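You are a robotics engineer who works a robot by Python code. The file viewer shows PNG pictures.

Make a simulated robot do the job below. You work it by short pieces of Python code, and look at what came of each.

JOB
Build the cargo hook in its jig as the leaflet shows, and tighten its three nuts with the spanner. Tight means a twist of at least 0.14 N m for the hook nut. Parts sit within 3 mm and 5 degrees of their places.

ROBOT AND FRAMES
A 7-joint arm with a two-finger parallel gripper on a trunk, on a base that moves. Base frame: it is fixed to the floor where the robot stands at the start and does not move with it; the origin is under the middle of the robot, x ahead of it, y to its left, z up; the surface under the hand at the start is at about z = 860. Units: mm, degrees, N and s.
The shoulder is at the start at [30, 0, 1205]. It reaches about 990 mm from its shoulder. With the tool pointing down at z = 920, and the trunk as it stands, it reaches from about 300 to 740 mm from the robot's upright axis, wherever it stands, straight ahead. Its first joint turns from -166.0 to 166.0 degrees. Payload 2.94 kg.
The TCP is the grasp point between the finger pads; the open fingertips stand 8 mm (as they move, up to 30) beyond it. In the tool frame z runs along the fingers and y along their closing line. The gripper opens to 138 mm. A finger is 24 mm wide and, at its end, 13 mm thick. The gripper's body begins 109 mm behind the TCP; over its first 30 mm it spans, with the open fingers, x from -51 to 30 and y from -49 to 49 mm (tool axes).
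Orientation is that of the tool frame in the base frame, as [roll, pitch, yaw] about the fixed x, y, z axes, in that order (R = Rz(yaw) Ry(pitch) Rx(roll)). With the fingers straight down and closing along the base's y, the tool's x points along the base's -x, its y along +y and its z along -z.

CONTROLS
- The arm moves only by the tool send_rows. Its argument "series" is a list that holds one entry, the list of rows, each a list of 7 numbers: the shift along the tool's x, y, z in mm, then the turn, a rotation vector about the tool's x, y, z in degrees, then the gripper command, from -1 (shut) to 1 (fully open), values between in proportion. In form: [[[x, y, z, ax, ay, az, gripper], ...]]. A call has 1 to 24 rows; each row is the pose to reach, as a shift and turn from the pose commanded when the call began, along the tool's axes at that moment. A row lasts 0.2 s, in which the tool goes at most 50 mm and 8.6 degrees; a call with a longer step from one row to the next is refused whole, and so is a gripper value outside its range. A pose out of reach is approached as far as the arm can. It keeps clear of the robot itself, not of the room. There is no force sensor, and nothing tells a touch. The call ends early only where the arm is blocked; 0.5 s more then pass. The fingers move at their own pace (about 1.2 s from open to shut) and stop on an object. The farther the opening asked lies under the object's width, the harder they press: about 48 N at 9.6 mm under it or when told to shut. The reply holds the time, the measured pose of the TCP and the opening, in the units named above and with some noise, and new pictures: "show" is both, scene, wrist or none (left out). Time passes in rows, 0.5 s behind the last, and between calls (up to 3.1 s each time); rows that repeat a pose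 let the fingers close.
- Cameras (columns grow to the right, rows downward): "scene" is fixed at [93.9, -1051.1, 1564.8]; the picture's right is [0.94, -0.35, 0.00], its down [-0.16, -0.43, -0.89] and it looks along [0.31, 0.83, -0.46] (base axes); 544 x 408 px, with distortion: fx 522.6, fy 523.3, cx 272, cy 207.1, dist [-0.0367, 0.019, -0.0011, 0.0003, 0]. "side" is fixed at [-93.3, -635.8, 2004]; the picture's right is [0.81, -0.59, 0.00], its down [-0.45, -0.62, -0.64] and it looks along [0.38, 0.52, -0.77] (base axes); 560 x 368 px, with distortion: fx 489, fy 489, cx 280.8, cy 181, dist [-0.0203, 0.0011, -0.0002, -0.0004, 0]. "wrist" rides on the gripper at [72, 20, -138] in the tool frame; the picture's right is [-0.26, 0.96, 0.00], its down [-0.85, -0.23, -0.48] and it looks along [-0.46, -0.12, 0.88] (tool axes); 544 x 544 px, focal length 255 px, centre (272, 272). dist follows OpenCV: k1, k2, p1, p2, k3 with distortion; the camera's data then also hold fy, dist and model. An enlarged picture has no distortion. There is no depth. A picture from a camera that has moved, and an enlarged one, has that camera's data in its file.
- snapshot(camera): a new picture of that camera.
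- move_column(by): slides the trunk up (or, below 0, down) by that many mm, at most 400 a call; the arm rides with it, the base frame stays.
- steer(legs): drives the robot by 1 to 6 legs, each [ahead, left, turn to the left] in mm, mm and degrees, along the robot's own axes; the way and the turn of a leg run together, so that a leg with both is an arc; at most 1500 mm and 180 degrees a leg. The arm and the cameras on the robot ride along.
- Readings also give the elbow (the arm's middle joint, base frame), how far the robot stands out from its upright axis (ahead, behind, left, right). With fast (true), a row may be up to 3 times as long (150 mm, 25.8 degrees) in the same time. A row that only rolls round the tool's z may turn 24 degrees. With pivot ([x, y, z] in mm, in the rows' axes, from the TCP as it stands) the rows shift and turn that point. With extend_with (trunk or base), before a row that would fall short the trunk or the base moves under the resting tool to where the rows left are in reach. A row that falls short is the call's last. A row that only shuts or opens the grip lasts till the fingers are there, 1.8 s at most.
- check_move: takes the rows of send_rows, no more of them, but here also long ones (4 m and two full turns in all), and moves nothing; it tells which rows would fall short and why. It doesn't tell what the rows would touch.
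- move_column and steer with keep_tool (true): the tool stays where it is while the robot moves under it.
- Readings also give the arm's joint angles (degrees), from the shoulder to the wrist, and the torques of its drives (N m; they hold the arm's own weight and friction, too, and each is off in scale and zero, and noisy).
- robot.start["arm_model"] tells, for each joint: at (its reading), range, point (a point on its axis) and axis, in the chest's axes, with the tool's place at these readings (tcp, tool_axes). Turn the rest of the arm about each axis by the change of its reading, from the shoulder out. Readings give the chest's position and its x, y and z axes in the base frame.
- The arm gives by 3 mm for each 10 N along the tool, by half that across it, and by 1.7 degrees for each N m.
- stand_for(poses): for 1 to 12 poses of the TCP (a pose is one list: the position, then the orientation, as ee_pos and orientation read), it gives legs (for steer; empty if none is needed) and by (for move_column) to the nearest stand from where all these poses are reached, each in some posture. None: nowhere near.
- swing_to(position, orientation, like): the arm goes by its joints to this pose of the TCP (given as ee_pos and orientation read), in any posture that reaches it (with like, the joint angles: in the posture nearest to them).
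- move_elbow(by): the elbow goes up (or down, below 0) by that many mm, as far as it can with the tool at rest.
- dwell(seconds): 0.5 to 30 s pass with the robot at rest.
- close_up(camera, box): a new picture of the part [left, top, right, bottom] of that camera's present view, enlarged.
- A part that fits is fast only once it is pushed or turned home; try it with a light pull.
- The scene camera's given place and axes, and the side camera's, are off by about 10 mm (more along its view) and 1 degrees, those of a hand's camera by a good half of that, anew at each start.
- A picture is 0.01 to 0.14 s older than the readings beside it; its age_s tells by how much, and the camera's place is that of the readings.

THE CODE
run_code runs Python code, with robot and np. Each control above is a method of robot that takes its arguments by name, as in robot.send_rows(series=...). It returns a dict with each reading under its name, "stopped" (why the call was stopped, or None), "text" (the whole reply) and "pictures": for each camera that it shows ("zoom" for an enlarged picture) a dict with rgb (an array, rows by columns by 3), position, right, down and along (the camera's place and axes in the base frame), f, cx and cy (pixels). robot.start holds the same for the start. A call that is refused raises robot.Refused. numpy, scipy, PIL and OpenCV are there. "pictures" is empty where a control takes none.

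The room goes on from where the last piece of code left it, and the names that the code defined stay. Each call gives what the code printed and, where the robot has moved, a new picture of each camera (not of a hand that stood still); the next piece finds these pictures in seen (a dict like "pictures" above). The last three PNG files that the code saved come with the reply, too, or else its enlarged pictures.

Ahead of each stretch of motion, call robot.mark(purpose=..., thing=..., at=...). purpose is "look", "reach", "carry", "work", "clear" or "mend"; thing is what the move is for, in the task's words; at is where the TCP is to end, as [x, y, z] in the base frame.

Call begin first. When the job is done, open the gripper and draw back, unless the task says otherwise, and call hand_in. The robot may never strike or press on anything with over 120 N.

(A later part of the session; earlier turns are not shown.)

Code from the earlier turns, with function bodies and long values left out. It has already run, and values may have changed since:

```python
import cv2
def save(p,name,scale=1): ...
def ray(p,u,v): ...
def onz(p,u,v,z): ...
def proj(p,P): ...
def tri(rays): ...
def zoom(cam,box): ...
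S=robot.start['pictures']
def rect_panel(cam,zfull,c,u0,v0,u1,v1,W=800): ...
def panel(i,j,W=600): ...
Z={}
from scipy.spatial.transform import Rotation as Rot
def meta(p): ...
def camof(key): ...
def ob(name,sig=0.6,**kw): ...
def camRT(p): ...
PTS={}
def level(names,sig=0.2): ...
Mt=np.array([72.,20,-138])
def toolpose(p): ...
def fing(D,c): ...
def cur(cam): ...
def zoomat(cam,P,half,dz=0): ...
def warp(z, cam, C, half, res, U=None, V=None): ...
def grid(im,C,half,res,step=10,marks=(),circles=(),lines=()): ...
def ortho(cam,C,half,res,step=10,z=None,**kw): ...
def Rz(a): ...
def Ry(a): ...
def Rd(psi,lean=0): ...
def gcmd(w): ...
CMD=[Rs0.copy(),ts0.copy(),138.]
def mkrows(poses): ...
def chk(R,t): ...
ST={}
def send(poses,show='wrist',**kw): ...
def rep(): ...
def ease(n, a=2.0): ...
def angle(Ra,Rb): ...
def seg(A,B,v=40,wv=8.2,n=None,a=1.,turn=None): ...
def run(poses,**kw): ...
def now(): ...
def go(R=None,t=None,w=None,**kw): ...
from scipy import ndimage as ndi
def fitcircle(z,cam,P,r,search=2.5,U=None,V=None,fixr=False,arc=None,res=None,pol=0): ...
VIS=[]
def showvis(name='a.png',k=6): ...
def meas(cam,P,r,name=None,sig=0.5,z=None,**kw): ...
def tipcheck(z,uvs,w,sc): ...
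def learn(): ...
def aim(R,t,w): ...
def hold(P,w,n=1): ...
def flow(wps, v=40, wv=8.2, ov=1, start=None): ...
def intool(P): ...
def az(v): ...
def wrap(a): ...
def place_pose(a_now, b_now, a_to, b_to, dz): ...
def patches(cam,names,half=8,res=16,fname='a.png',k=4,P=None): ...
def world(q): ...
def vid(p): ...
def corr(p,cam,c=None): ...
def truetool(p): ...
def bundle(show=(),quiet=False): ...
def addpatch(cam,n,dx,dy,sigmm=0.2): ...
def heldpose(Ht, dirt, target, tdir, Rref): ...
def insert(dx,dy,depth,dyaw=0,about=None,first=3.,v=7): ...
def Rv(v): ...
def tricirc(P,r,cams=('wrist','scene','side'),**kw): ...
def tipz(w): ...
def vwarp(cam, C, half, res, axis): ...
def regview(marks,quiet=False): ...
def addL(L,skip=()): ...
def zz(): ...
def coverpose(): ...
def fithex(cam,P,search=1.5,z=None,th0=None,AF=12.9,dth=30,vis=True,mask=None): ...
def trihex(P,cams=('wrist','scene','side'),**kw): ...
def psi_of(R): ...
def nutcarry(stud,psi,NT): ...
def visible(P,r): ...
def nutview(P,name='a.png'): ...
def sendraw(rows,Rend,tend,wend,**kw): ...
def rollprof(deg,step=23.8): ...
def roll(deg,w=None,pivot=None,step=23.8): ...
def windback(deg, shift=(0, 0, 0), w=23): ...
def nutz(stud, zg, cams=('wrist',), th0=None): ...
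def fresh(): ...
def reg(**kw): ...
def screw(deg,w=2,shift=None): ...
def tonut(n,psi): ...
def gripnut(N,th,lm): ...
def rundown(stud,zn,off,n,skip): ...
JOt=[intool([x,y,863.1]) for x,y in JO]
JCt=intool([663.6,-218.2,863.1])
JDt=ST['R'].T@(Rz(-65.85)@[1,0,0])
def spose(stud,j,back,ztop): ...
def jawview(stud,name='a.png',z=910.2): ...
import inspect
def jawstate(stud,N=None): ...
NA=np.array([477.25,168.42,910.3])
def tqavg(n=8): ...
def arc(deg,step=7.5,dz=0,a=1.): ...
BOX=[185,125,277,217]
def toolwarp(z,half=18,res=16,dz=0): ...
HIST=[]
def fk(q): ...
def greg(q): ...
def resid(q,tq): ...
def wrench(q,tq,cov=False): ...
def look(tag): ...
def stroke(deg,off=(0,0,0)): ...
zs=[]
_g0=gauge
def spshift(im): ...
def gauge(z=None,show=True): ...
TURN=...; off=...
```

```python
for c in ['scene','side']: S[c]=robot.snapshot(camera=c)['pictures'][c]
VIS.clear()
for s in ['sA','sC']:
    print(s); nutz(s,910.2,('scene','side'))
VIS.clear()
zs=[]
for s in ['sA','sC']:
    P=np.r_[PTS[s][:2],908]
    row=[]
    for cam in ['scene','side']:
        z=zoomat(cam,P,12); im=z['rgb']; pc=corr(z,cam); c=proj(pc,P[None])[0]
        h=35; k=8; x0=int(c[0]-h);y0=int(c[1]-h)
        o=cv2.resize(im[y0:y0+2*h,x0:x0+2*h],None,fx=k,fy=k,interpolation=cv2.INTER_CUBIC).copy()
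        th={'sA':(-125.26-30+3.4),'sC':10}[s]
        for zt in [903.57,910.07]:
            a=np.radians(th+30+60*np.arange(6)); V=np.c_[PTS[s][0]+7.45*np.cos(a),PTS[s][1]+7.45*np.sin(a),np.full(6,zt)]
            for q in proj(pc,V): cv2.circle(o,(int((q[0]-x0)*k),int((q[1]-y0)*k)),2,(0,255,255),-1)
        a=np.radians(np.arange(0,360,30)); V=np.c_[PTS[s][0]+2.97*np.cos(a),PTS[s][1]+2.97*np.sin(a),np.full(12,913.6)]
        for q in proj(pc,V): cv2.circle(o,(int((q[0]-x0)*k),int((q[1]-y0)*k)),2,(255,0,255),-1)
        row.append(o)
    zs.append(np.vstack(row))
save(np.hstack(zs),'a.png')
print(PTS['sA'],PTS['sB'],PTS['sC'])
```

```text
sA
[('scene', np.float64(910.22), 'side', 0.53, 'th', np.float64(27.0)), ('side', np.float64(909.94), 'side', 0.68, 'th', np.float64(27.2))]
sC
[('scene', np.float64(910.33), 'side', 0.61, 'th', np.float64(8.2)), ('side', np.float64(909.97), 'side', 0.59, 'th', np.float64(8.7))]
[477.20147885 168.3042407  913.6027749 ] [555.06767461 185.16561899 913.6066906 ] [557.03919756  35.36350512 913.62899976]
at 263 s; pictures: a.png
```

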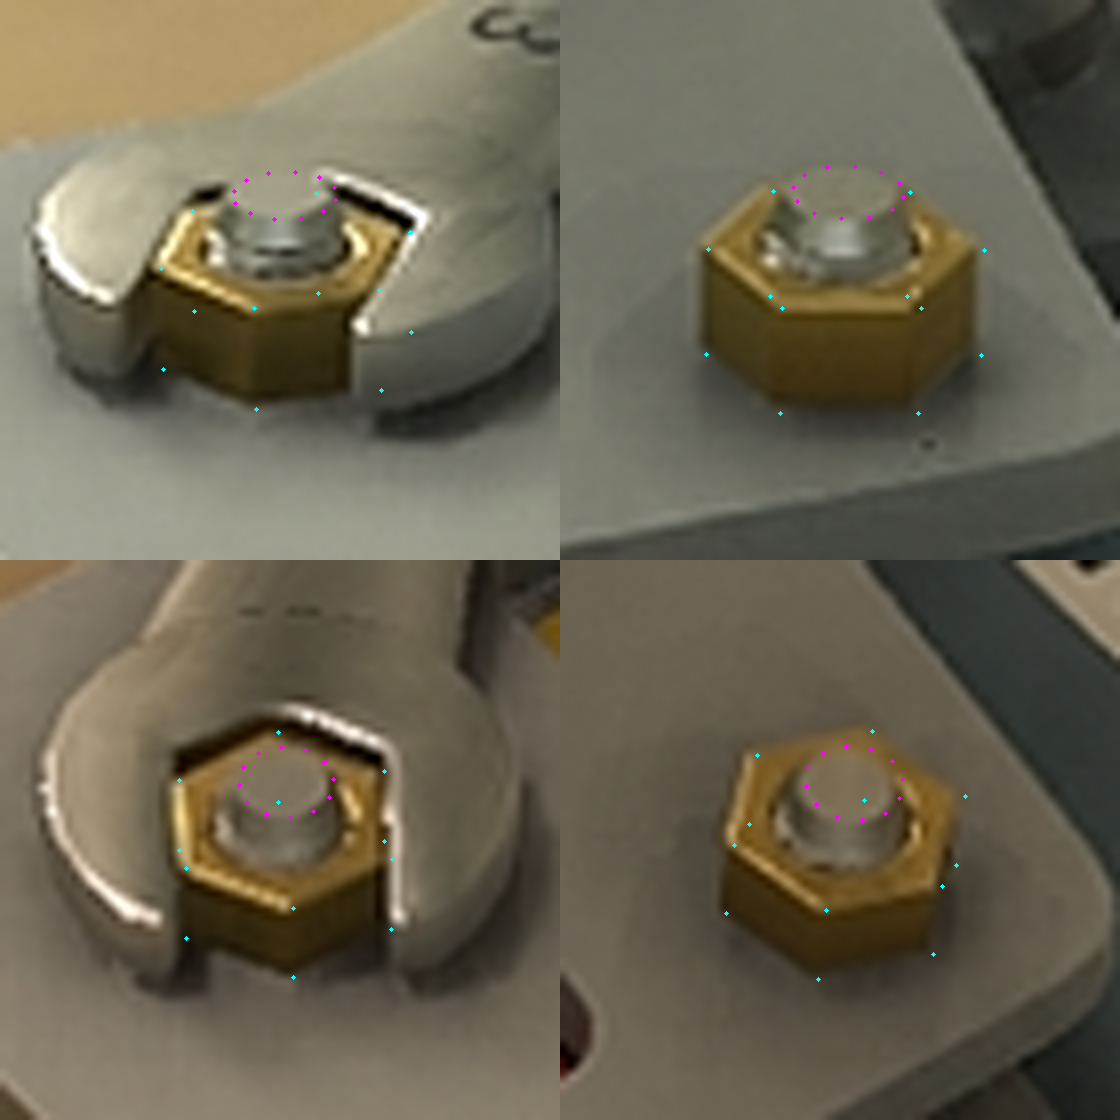

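```python
Z['j164']=zoom('wrist',BOX)
def circ_edge(f,c,r,pol,res,rng=.35,arcs=(0,360)):
    a=np.radians(np.arange(arcs[0],arcs[1],4.)); rr=np.arange(r-rng,r+rng+1e-6,.01); pts=[]
    c0=(f.shape[0]-1)/2
    for t in a:
        X=c[0]+rr*np.cos(t);Y=c[1]+rr*np.sin(t)
        p=ndi.map_coordinates(f,[c0-X*res,c0-Y*res],order=3,prefilter=False); g=pol*ndi.gaussian_filter1d(p,3,order=1)
        k=np.argmax(g); pts.append((X[k],Y[k],g[k]))
    return np.array(pts)
from scipy.optimize import least_squares
def cfit(P,x0):
    s=least_squares(lambda x:np.hypot(P[:,0]-x[0],P[:,1]-x[1])-x[2],x0,loss='soft_l1',f_scale=.03); return s.x
ims=[]
for k in ['jawA0','j','j164']:
    x,_=_g0(Z[k],False); res=40; im=toolwarp(Z[k],9,res); f=np.log(im.astype(float).mean(2)+10)
    c=x[:2]+[0.05,0.42]
    for it in range(2):
        P=circ_edge(f,c,3.0,-1,res,.6 if it==0 else .25); cs=cfit(P,[*c,3.]); c=cs[:2]
    gold=(im[...,0].astype(float)+im[...,1]-2.*im[...,2])/(im.sum(2)+60.)
    c=x[:2]
    for it in range(2):
        P2=circ_edge(gold,c,4.25,1,res,.5 if it==0 else .25); cb=cfit(P2,[*c,4.25]); c=cb[:2]
    print(k,'hex',x.round(3),'stud',cs.round(3),'bore',cb.round(3),'stud-bore',(cs-cb)[:2].round(3))
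    c0=(im.shape[0]-1)/2
    for q in np.vstack([P,P2]): cv2.circle(im,(int(round(c0-q[1]*res)),int(round(c0-q[0]*res))),1,(0,255,255),-1)
    ims.append(im[100:620,100:620])
save(np.hstack(ims),'a.png')
u=JDt/np.linalg.norm(JDt); v=np.cross([0,0,-1.],u); d=JCt-Mt; print('parallax per mm',(d@u)/d[2],(d@v)/d[2])
```

```text
jawA0 hex [ 0.541  0.331  1.901 12.921] stud [0.337 0.664 3.078] bore [0.38  0.181 4.243] stud-bore [-0.043  0.482]
j hex [ 0.273 -0.159  3.401 12.955] stud [0.236 0.596 3.044] bore [0.252 0.078 4.24 ] stud-bore [-0.016  0.518]
j164 hex [ 0.936 -0.157  3.596 13.103] stud [0.974 0.642 3.056] bore [0.989 0.006 4.291] stud-bore [-0.015  0.636]
parallax per mm 0.017263047294648726 0.13957156108918592
at 263 s; pictures: a.png
```

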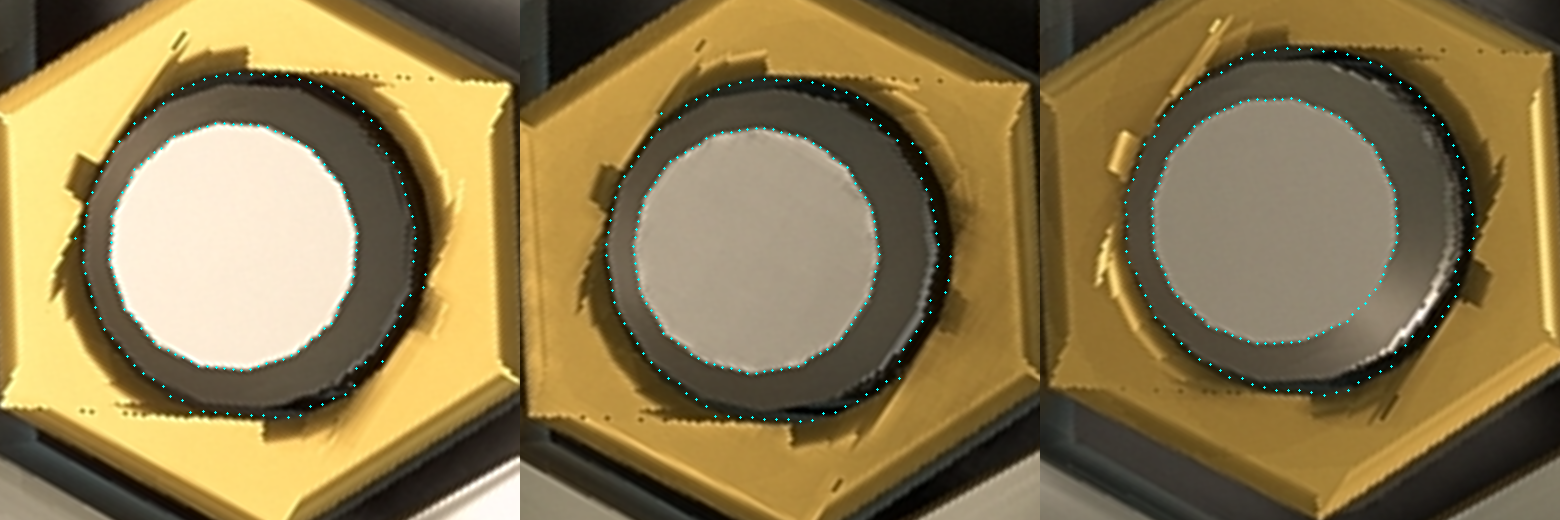

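```python
def orbit(stud,j0,j1,back,ztop,e,step=8.2,N=None):
    n=1
    while np.diff(np.r_[0,ease(n,1.)]).max()*abs(j1-j0)>step: n+=1
    out=[]
    for s in ease(n,1.):
        b=back(s) if callable(back) else back; z=ztop(s) if callable(ztop) else ztop
        R,t=spose(stud,j0+(j1-j0)*s,b,z); out.append((R,t-(e(s) if callable(e) else e),CMD[2]))
    return out
jc=az(CMD[0]@JDt); print('cmd jaw dir',jc)
Rn,tn=spose('sA',jc,0,909.6); e0=tn-CMD[1]; print('e0',e0, angle(Rn,CMD[0]))
u=Rz(jc)@[1,0,0]
P1=(Rz(2)@CMD[0],CMD[1]+CMD[0]@JCt-Rz(2)@CMD[0]@JCt-3*u,CMD[2])
R2,t2=spose('sA',jc+2.5,16.5,910.6); P2=(R2,t2-e0,CMD[2])
j1=-125.26+3.4+120
e1=np.array([0.9,0.2,0.8])
ps=[P1]+seg(P1,P2,v=9)+orbit('sA',jc+2.5,j1,lambda s:16.5-2.3*max(0,(s-.85)/.15),lambda s:910.6+1.2*np.sin(np.pi*s)-0.9*s,lambda s:e0+(e1-e0)*s)
print(len(ps),robot.check_move(series=[mkrows(ps)])['text'][:200])
robot.mark(purpose='work',thing='hook nut: new bite with the spanner',at=[float(x) for x in ps[-1][1]])
run(ps)
reg(skip=('sA',)); jawstate('sA',NA); VIS.clear()
print(fithex('wrist',np.r_[PTS['sA'][:2],909.8]))
jawview('sA',z=909.8); nutview(np.r_[PTS['sA'][:2],909.8],'b.png')
```

```text
cmd jaw dir -125.47784659231412
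e0 [1.81528847 0.38242454 0.725357  ] 7.053502322954985e-15
19 every row is in reach
t=266.8 pos [396.43 188.19 933.87] err [0.15 1.95 0.35] rot err [0.13 0.33 0.12] w 14.1 stopped None
[]
 true-cmd [-0.37  1.62  0.72] true-ee [ 0.4   0.26 -0.16] view [-0.52 -0.33  0.37  0.    0.    0.  ] res []
jaw [461.63 170.38 909.2 ] dir -1.74 nut ahead 15.67 left -1.49 tq [0.44, -9.86, 2.29, -7.2, -0.38, -0.59, -0.19]
(array([475.73833757, 169.10836111, 909.8       ]), np.float64(27.953160475530126))
at 267 s; pictures: scene, wrist, side, a.png, b.png
```

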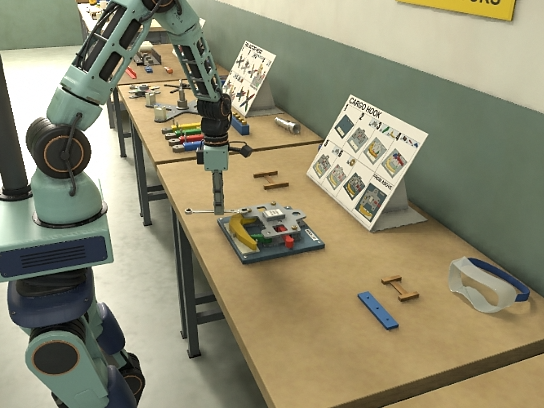

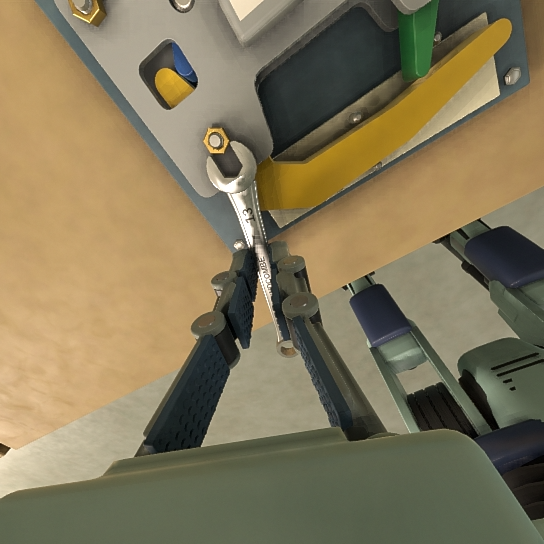

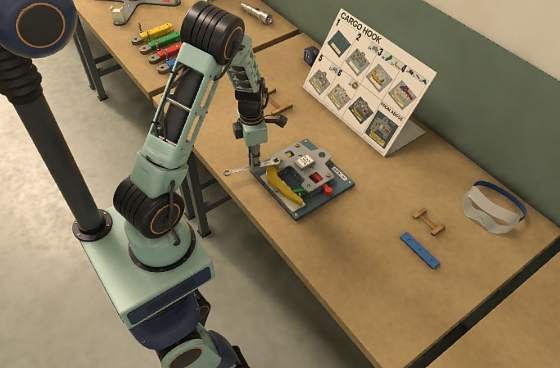

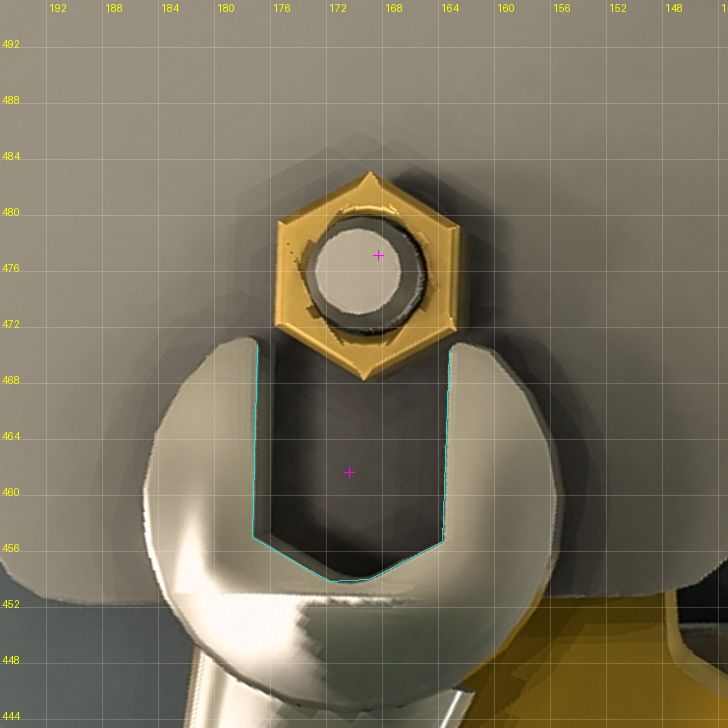

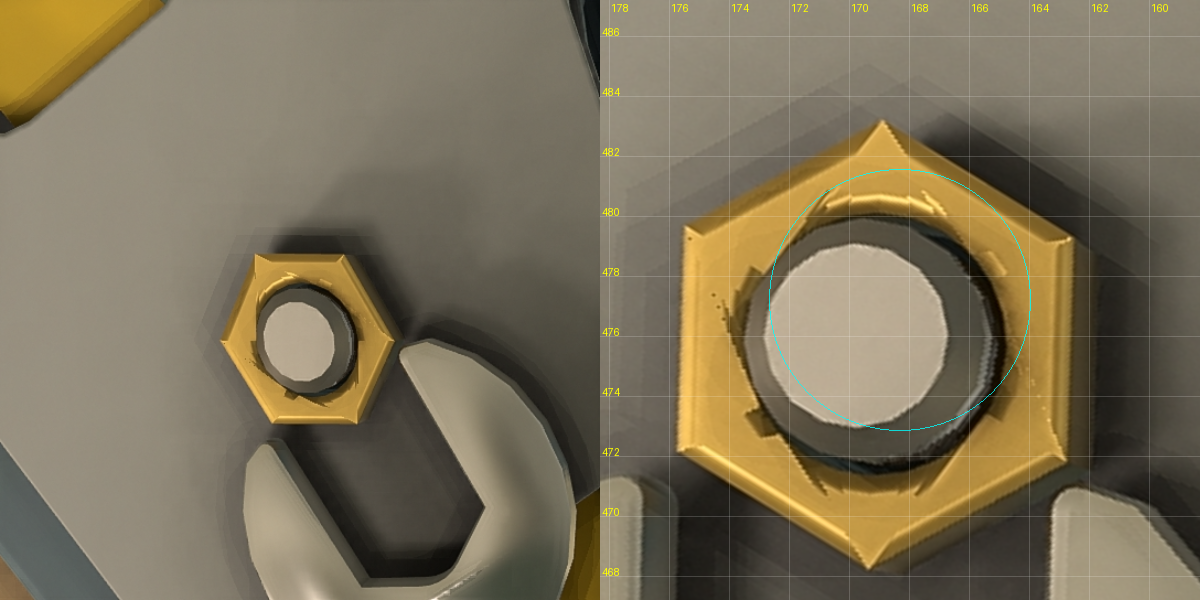

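```python
j=-1.9;u=Rz(j)@[1,0,0];v=Rz(j)@[0,1,0]
P0=(CMD[0],CMD[1]-0.9*v+[0,0,0.3]+0.5*u,CMD[2])
P1=(CMD[0],P0[1]+13.5*u,CMD[2])
robot.mark(purpose='work',thing='hook nut, with the spanner',at=[float(x) for x in P1[1]])
run([P0]+seg(P0,P1,v=6))
TURN=161; look(TURN)
reg(skip=('sA',)); jawstate('sA',NA); VIS.clear(); gauge(); save(VIS[0],'a.png'); VIS.clear()
```

```text
t=267.8 pos [411.02 186.12 934.55] err [0.78 1.25 0.73] rot err [0.21 0.44 0.18] w 14.1 stopped None
161 nut [0.22 0.44 0.92] shift [0.   0.11] tq7 -0.07 F [ 3.2 -0.5 -0.8] twist 0.04 err [0.8 1.2 0.7] yaw err 0.18 w 14.1
['cL', 'sB']
 true-cmd [1.16 0.49 0.34] true-ee [ 0.4  -0.94 -1.05] view [ 0.38 -0.76 -0.39 -0.06  0.04  0.14] res [-0.06 -0.11  0.07  0.07]
jaw [477.12 168.13 908.94] dir -1.54 nut ahead 0.12 left 0.29 tq [1.09, -10.12, 1.52, -7.52, -0.47, -0.69, -0.07]
at 268 s; pictures: scene, wrist, side, a.png
```

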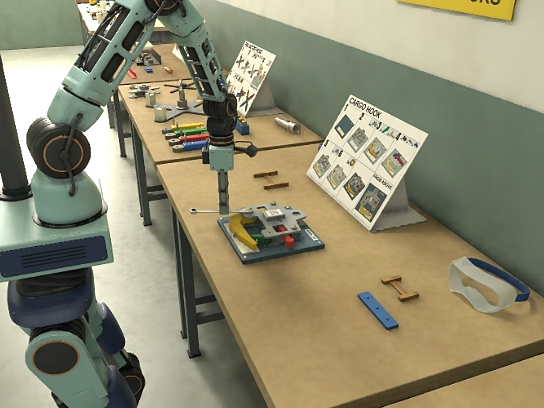

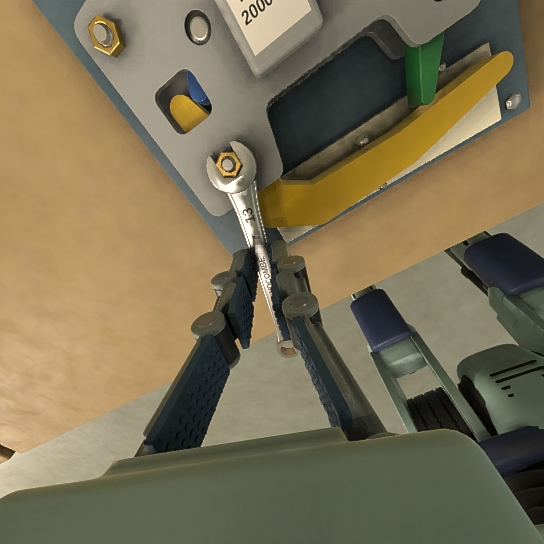

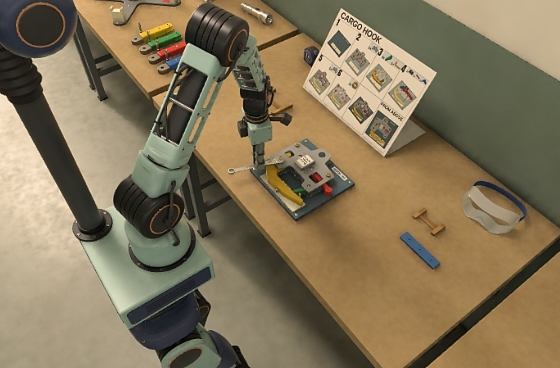

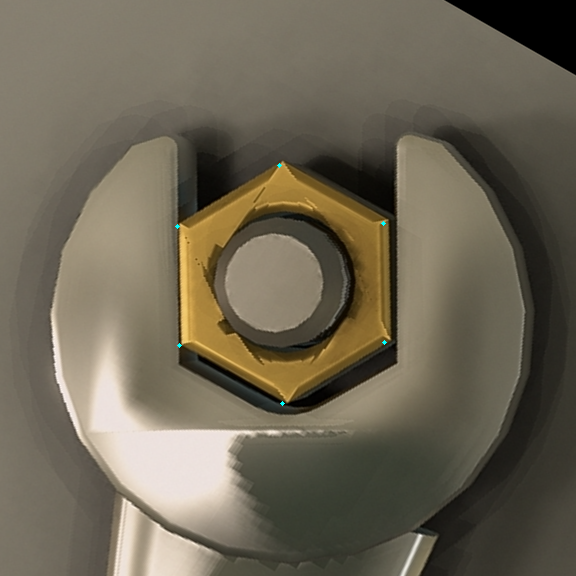

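```python
robot.mark(purpose='work',thing='hook nut, with the spanner',at=[float(x) for x in arc(60)[-1][1]])
off=[-0.4,0.3,0]; TURN=158
for i in range(12):
    d=7 if i==0 else 5
    r=stroke(d,off); TURN+=d; off=[0,0,0]
    x,sh,W=look(TURN)
    if r['stopped'] or sh.min()>0.35 or -W[5]>0.2 or x[2]>5.: break
reg(skip=('sA',)); jawstate('sA',NA); VIS.clear(); gauge(); save(VIS[0],'a.png'); VIS.clear()
```

```text
165 nut [ 0.26 -0.18  3.27] shift [0.09 0.19] tq7 0.06 F [ 1.3 -1.   0.5] twist 0.09 err [1.1 0.9 2.3] yaw err 0.33 w 14.1
170 nut [ 0.27 -0.18  3.47] shift [0.08 0.19] tq7 0.01 F [-0.1 -0.4  1.2] twist 0.03 err [-0.2  1.5  1.5] yaw err 0.15 w 14.1
175 nut [ 0.26 -0.18  3.32] shift [0.09 0.19] tq7 -0.13 F [-0.3 -0.6  1.3] twist -0.09 err [0.9 1.1 1.2] yaw err -0.12 w 14.1
180 nut [0.27 0.35 3.55] shift [0.14 0.22] tq7 0.08 F [-0.5 -1.7  0.4] twist 0.08 err [1.3 0.7 1.9] yaw err 0.17 w 14.1
185 nut [0.3  0.43 3.9 ] shift [0.23 0.31] tq7 0.04 F [-1.   0.3  0.4] twist 0.11 err [-0.4  0.1  1.5] yaw err 0.51 w 14.1
190 nut [0.36 0.09 3.54] shift [0.34 0.41] tq7 0.0 F [ 1.7  0.8 -0.4] twist 0.19 err [1.  1.  0.7] yaw err 0.18 w 14.1
195 nut [0.35 0.07 3.56] shift [0.34 0.39] tq7 0.04 F [ 4.6  0.8 -1.7] twist 0.41 err [1.2 1.3 0. ] yaw err 0.14 w 14.1
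['cL', 'sB']
 true-cmd [0.88 0.41 0.34] true-ee [ 0.9  -1.05 -0.54] view [-0.33 -0.93  0.32 -0.11  0.01  0.54] res [-0.17 -0.1   0.18  0.07]
jaw [477.09 168.31 909.61] dir -38.19 nut ahead 0.06 left 0.19 tq [1.23, -11.29, 0.5, -8.15, -0.32, -1.33, 0.04]
at 272 s; pictures: scene, wrist, side, a.png
```

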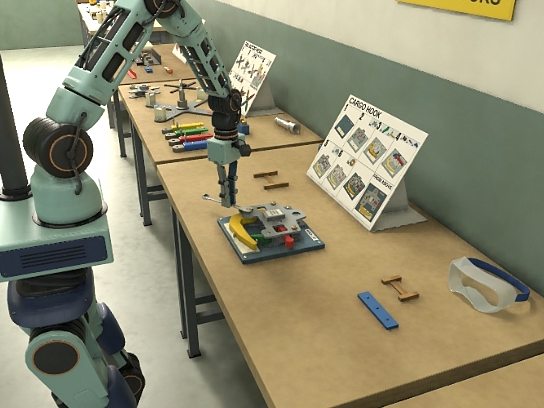

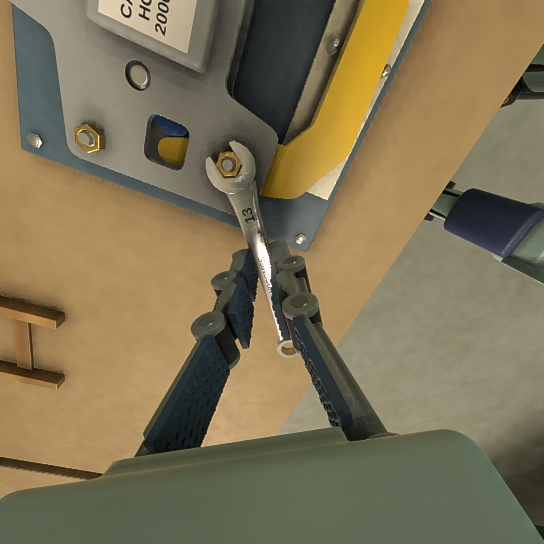

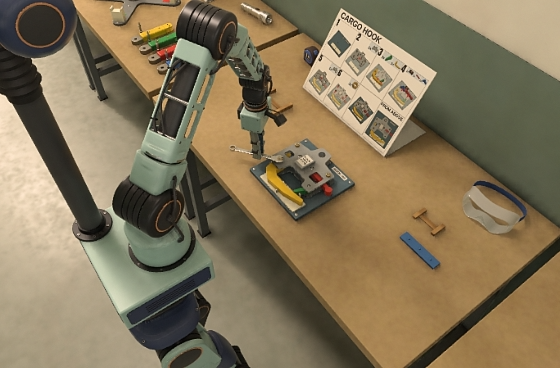

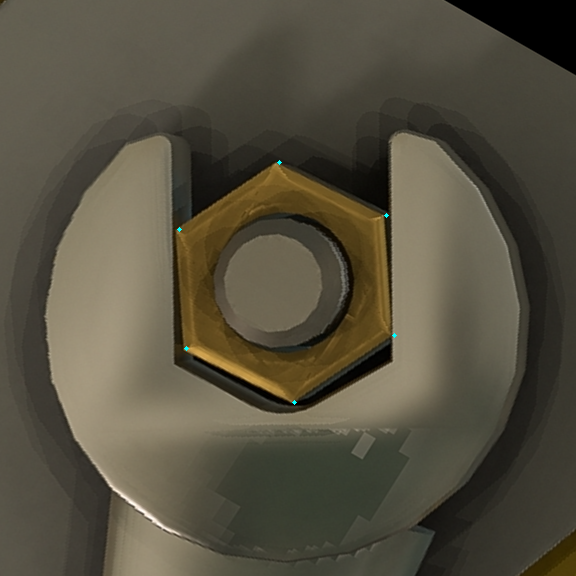

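```python
r=robot.dwell(seconds=0.5)
print(r['joint torques'],wrench(r['joint angles'],r['joint torques']).round(2), gauge(show=False))
print(np.round([h[6][5] for h in HIST],2))
```

```text
[0.78, -11.15, 0.45, -8.5, -0.39, -0.87, -0.05] [ 3.53  0.27 -0.67 -0.    0.   -0.24] (array([ 0.34824736,  0.08726297,  3.63108991, 12.99276828]), array([0.34375, 0.40625]))
Traceback (most recent call last):
  File "code112", line 3, in <module>
    print(np.round([h[6][5] for h in HIST],2))
                    ~^^^
IndexError: tuple index out of range
at 272 s; pictures: scene, wrist, side, 1451_zoom.png
```

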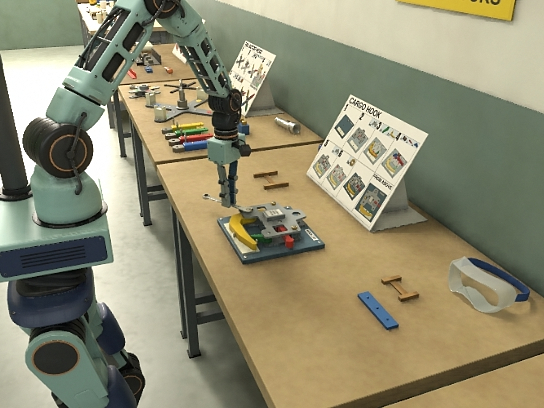

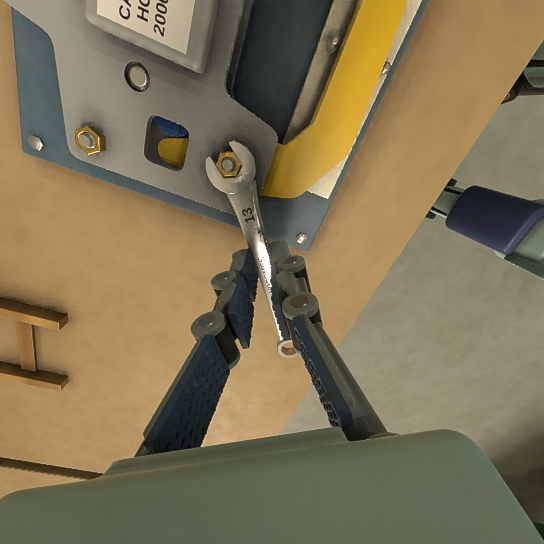

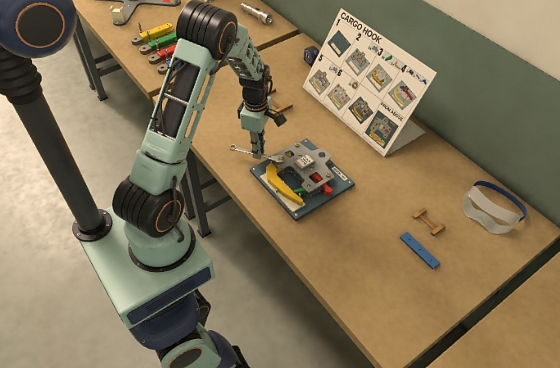

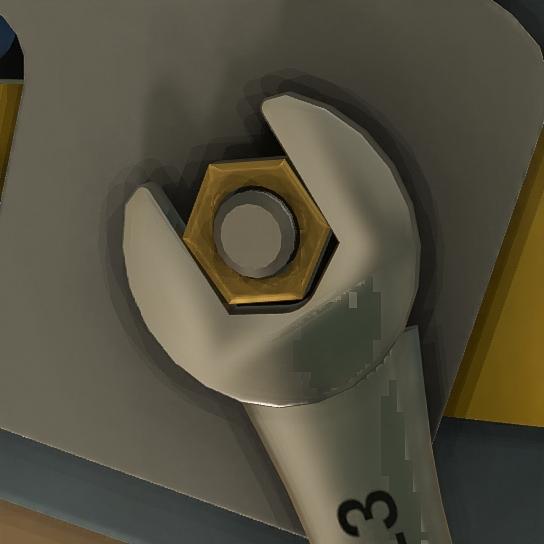

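```python
reg(skip=('sA',)); VIS.clear()
nutz('sB',910.3,('wrist','scene','side'),th0=5)
nutz('sC',910.3,('scene','side'),th0=10)
showvis('a.png')
jc=az(CMD[0]@JDt); print(jc)
```

```text
['cL', 'sB']
 true-cmd [1.38 0.6  0.34] true-ee [ 1.41 -0.86 -0.55] view [ 0.01 -0.82  0.41 -0.06  0.    0.12] res [-0.1  -0.03  0.1   0.01]
stud in tool [100.12 -75.63  20.76]
[('wrist', np.float64(910.52), 'side', 0.03, 'th', np.float64(5.4)), ('scene', np.float64(910.41), 'side', 0.59, 'th', np.float64(6.6)), ('side', np.float64(910.32), 'side', 0.58, 'th', np.float64(6.2))]
[('scene', np.float64(910.41), 'side', 0.7, 'th', np.float64(8.3)), ('side', np.float64(909.87), 'side', 0.64, 'th', np.float64(9.4))]
-38.86
at 272 s; pictures: a.png
```

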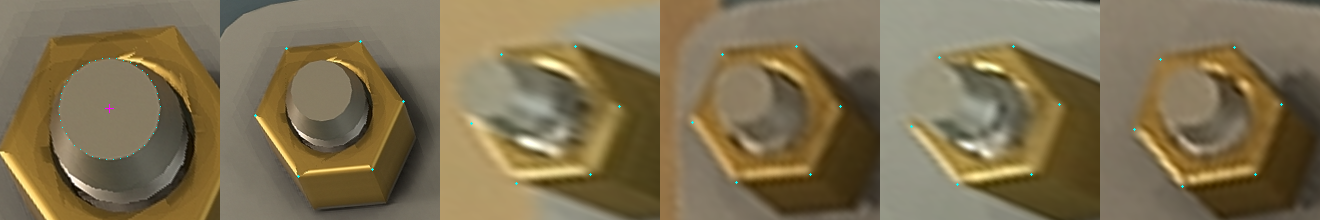

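```python
def leave(stud,backturn=3.):
    jc=az(CMD[0]@JDt); R0,t0,w=now(); pv=t0+R0@JCt; R=Rz(backturn)@R0; u=Rz(jc+backturn)@[1,0,0]
    P1=(R,pv-R@JCt,w); P2=(R,P1[1]-6*u+[0,0,.5],w); P3=(R,P1[1]-17*u+[0,0,3],w)
    return [P1,P2,P3],u
ps,u=leave('sA'); jB=-24.8; eB=np.array([1.0,0.5,0.9])
RB,tB=spose('sB',jB,14.8,909.7); tB=tB-eB
P3=ps[-1]
up=(P3[0],P3[1]-4*u+[0,0,13],CMD[2])
mid=(RB,tB-3*(Rz(jB)@[1,0,0])+[0,0,15],CMD[2])
ps+=flow([(*up,dict(v=10)),(*mid,dict(v=28)),(RB,tB,CMD[2],dict(v=7))],start=P3)
for R,t,w in ps: print((t+R@JCt).round(1),end=' ')
robot.mark(purpose='carry',thing='spanner, to the second hook nut',at=[float(x) for x in tB])
run(ps)
reg(skip=('sB',)); VIS.clear()
NB,th=fithex('wrist',np.r_[PTS['sB'][:2],910.4],search=2); print(NB,th); jawstate('sB',NB)
print(spshift(toolwarp(zoom('wrist',BOX))))
jawview('sB')
```

```text
[475.7 167.5 909.2] [470.8 171.  909.7] [461.9 177.5 912.2] [460.3 178.6 918.7] [474.6 182.1 924.9] [498.5 185.7 924.5] [522.2 189.5 924.1] [538.7 191.8 919.5] [539.9 191.2 913.1] [540.6 190.9 908.8] t=274.9 pos [487.37 234.41 935.66] err [0.48 1.6  2.24] rot err [0.14 0.27 0.04] w 14.1 stopped None
['cL', 'sA']
 true-cmd [1.95 0.63 1.86] true-ee [-0.26  0.14  1.48] view [ 1.47 -0.97 -0.38 -0.03 -0.01  0.  ] res [-0.02 -0.04  0.01  0.04]
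[555.37898021 185.3914744  910.4       ] 5.080514220165773
jaw [542.5  191.58 910.34] dir -24.76 nut ahead 14.29 left -0.23 tq [0.79, -12.62, 2.52, -8.09, -0.29, -0.63, -0.23]
[0.3125   0.359375]
at 275 s; pictures: scene, wrist, side, a.png
```

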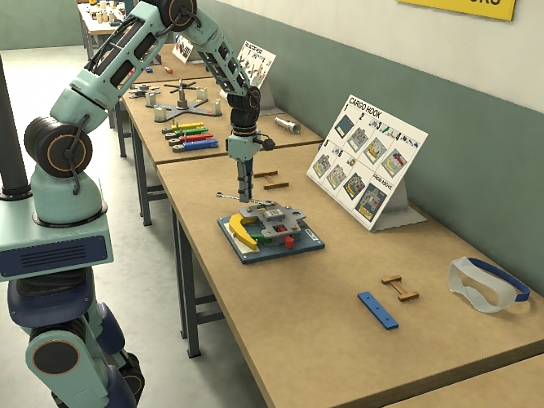

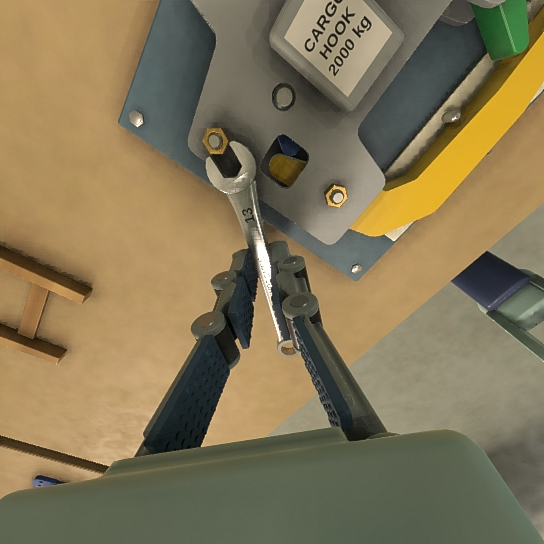

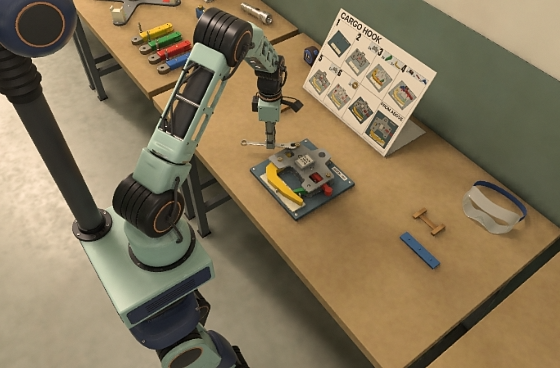

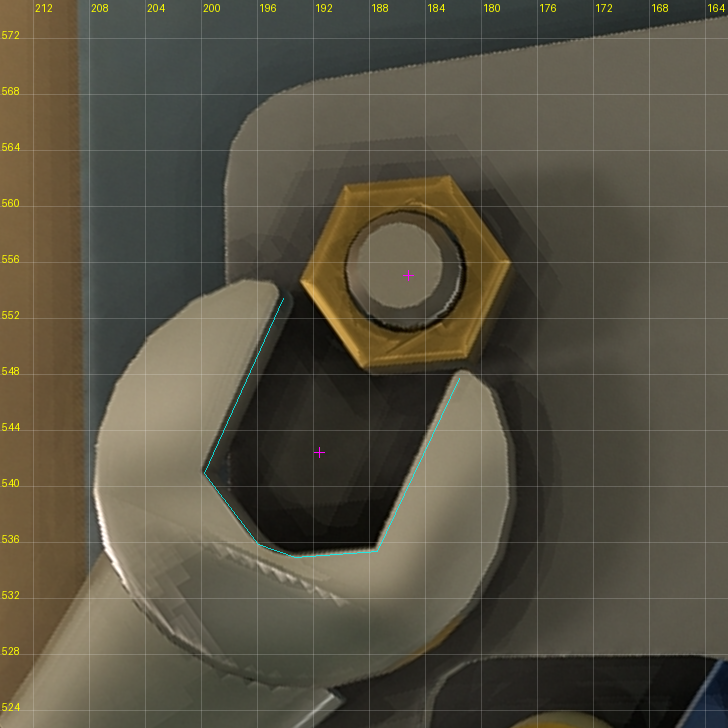

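```python
JC0=JCt.copy(); JO0=np.array(JOt).copy()
src=inspect.getsource(toolwarp).replace('JCt','JC0'); exec(src)
ut=JDt/np.linalg.norm(JDt); vt=np.cross([0,0,-1.],ut)
JCt=JC0+0.3*vt; JOt=JO0+0.3*vt
VIS.clear(); nutz('sA',909.7,('wrist',)); showvis('b.png')
J,j=jawstate('sB',NB)
u=Rz(-24.9)@[1,0,0];v=Rz(-24.9)@[0,1,0]; d=NB-J
P0=(CMD[0],CMD[1]+(d@v)*v+[0,0,-0.5]+0.6*u,CMD[2])
P1=(CMD[0],P0[1]+(d@u-0.6-0.45)*u,CMD[2])
robot.mark(purpose='work',thing='second hook nut, with the spanner',at=[float(x) for x in P1[1]])
run([P0]+seg(P0,P1,v=6))
TURN=0; look(TURN)
reg(skip=('sB',)); jawstate('sB',NB); VIS.clear(); gauge(); save(VIS[0],'a.png'); VIS.clear()
```

```text
stud in tool [33.03 57.34 21.68]
[('wrist', np.float64(909.29), 'side', 0.05, 'th', np.float64(53.7))]
jaw [542.62 191.86 910.34] dir -24.76 nut ahead 14.29 left -0.53 tq [0.79, -12.62, 2.52, -8.09, -0.29, -0.63, -0.23]
t=275.9 pos [501.23 227.59 935.07] err [1.98 1.06 2.15] rot err [0.24 0.27 0.25] w 14.1 stopped None
0 nut [1.31 0.53 2.09] shift [0.3  0.34] tq7 -0.08 F [ 0.4 -0.4  1.1] twist 0.01 err [2.  1.1 2.2] yaw err 0.25 w 14.1
['cL', 'sA']
 true-cmd [0.83 0.8  2.07] true-ee [-0.33 -0.67  0.79] view [-1.15 -0.26 -0.08 -0.02  0.01 -0.04] res [ 0.   -0.01  0.03  0.02]
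jaw [553.96 185.95 909.95] dir -24.59 nut ahead 1.52 left 0.08 tq [0.99, -12.7, 2.02, -7.85, -0.25, -0.06, -0.08]
at 276 s; pictures: scene, wrist, side, b.png, a.png
```

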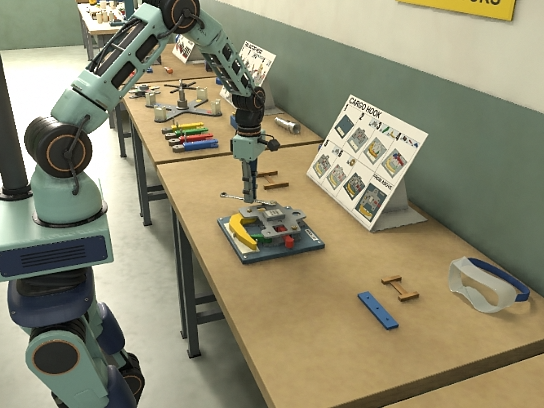

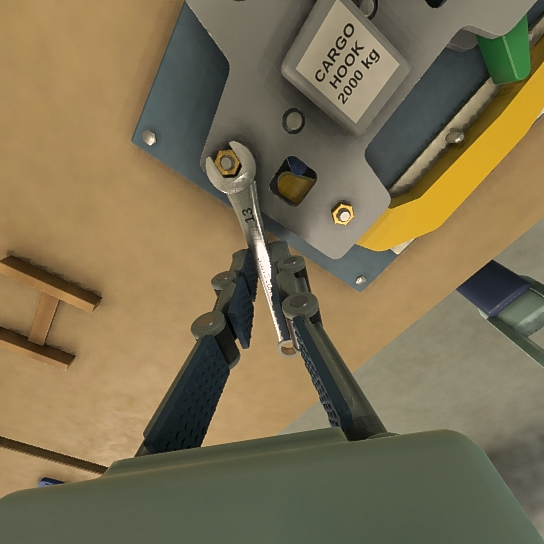

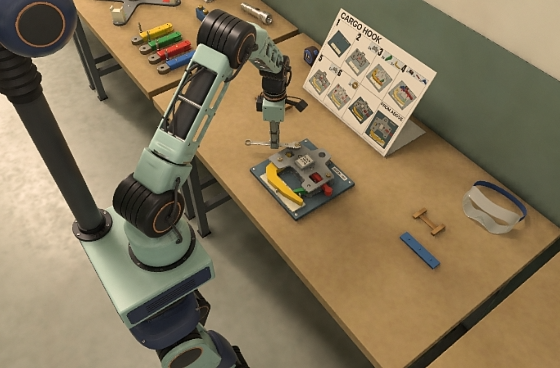

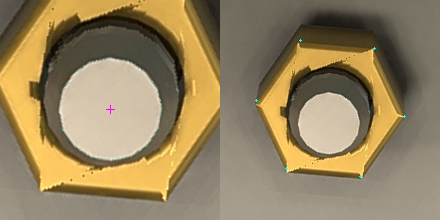

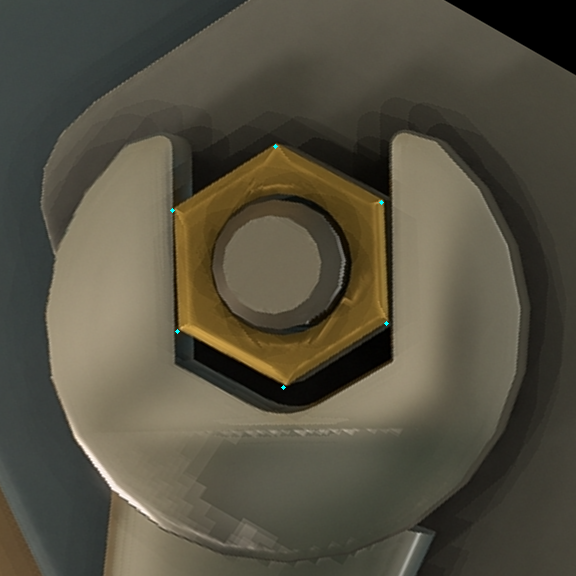

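```python
def sweep(deg,off0=(0,0,0),off=(0,0,0)):
    ps=arc(deg,step=8.3); n=len(ps)
    return run([(R,t+np.array(off0)+np.array(off)*(i+1)/n,w) for i,(R,t,w) in enumerate(ps)])
print(robot.check_move(series=[mkrows(arc(190,step=8.5))])['text'][:300])
robot.mark(purpose='work',thing='second hook nut, with the spanner',at=[float(x) for x in arc(190)[-1][1]])
sweep(120,off0=0.9*u,off=(-0.7,-0.2,0)); TURN=120
look(TURN)
reg(skip=('sB',)); jawstate('sB',NB); VIS.clear(); gauge(); save(VIS[0],'a.png'); VIS.clear()
```

```text
would fall short: row 23, 24 (row 23: joint 7 at its end (1 is at the shoulder); short by 2.0 mm and 90.0 degrees; another posture of the arm reaches the last pose; with extend_with the robot looks for a place from which the rows are in reach)
t=279.4 pos [617.43 210.26 934.24] err [1.19 0.15 1.32] rot err [ 0.32 -0.3  -0.07] w 14.1 stopped None
120 nut [0.2  0.2  3.58] shift [0.36 0.47] tq7 -0.06 F [-0.  -0.2  0.6] twist 0.03 err [1.2 0.1 1.3] yaw err -0.07 w 14.1
['cBig', 'cR', 'cL']
 true-cmd [2.29 0.59 0.49] true-ee [-0.17 -0.2  -0.89] view [ 1.1   0.44 -0.83  0.1  -0.04 -0.02] res [ 0.01  0.02  0.07 -0.05 -0.09  0.03]
jaw [555.63 185.17 908.22] dir -144.89 nut ahead 0.08 left -0.32 tq [-0.12, -15.19, -2.18, -8.3, -0.18, 0.04, -0.06]
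at 279 s; pictures: scene, wrist, side, a.png
```

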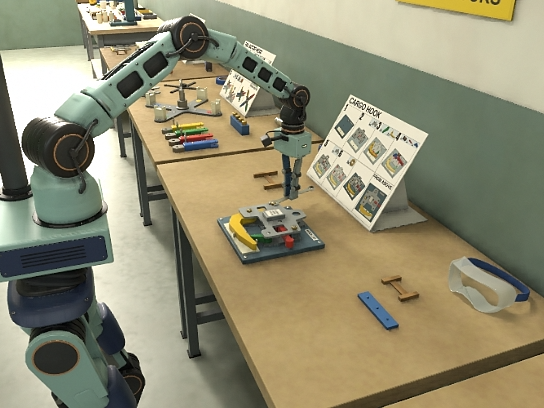

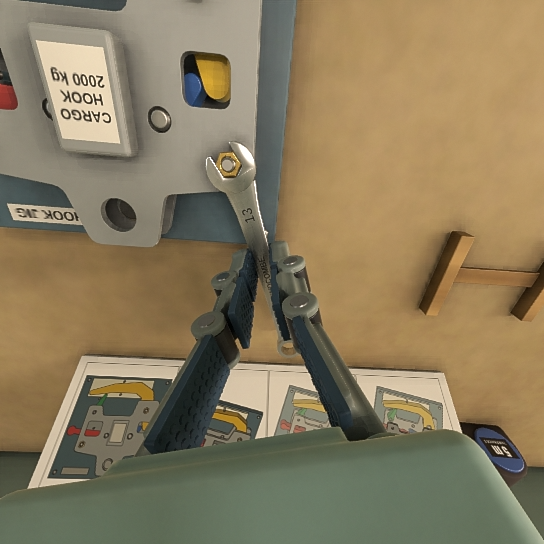

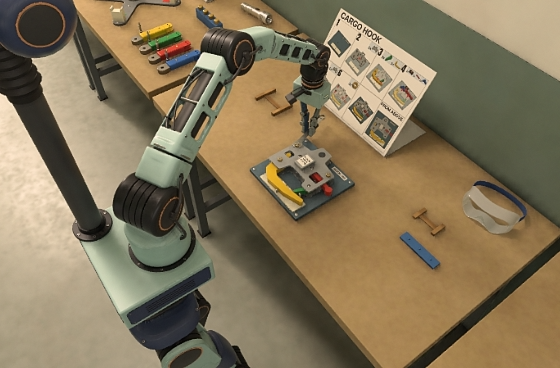

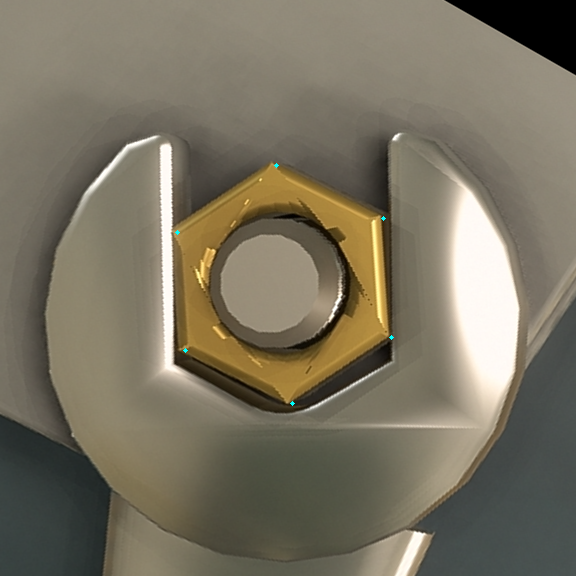

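```python
print(robot.check_move(series=[mkrows(arc(86,step=8.5))])['text'][:300])
off=[-0.2,0,0.9]; last=0
for i in range(12):
    d=16 if TURN<150 else (10 if last<0.1 else 6)
    d=min(d,206-TURN)
    if d<=0: break
    r=stroke(d,off); TURN+=d; off=[0,0,0]
    x,sh,W=look(TURN); last=-W[5]
    if r['stopped'] or sh.min()>0.8 or last>0.22 or x[2]>5.: break
reg(skip=('sB',)); jawstate('sB',NB); VIS.clear(); gauge(); save(VIS[0],'a.png'); VIS.clear()
```

```text
every row is in reach
136 nut [0.2  0.12 3.87] shift [0.33 0.44] tq7 -0.12 F [-3.4 -1.8  3.1] twist 0.07 err [0.3 0.4 0.6] yaw err -0.28 w 14.1
152 nut [0.22 0.01 3.51] shift [0.28 0.42] tq7 -0.19 F [-2.7 -0.6  2.1] twist -0.04 err [1.  0.4 0.2] yaw err -0.36 w 14.1
162 nut [0.25 0.14 2.69] shift [0.23 0.39] tq7 -0.22 F [-3.1 -1.9  1.6] twist 0.06 err [1.  1.9 1.6] yaw err -0.12 w 14.1
172 nut [0.26 0.15 2.88] shift [0.23 0.33] tq7 -0.13 F [-3.4 -0.5  1.2] twist 0.10 err [1.7 1.3 1.1] yaw err -0.08 w 14.1
182 nut [0.26 0.19 3.6 ] shift [0.22 0.33] tq7 -0.09 F [-1.4 -1.1  2.1] twist 0.13 err [ 0.9  1.1 -0. ] yaw err 0.04 w 14.1
188 nut [ 0.54 -0.03  3.87] shift [0.25 0.34] tq7 0.0 F [-1.7  0.2  0.8] twist 0.20 err [1.6 0.6 1. ] yaw err 0.24 w 14.1
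194 nut [0.56 0.03 3.95] shift [0.3  0.38] tq7 0.03 F [-2.9 -1.7  1.7] twist 0.35 err [ 1.9  1.2 -0.3] yaw err 0.19 w 14.1
['knob', 'cK', 'cR', 'cL', 'sA']
 true-cmd [2.56 0.74 0.23] true-ee [ 1.07 -0.12 -0.36] view [ 0.68 -0.45  0.56  0.16  0.14  0.03] res [ 0.   -0.15 -0.06  0.15  0.08 -0.1   0.08  0.13 -0.05 -0.  ]
jaw [555.43 184.99 909.61] dir 141.42 nut ahead 0.29 left -0.28 tq [0.43, -13.41, -5.17, -6.64, -0.36, 0.84, 0.03]
at 285 s; pictures: scene, wrist, side, a.png
```

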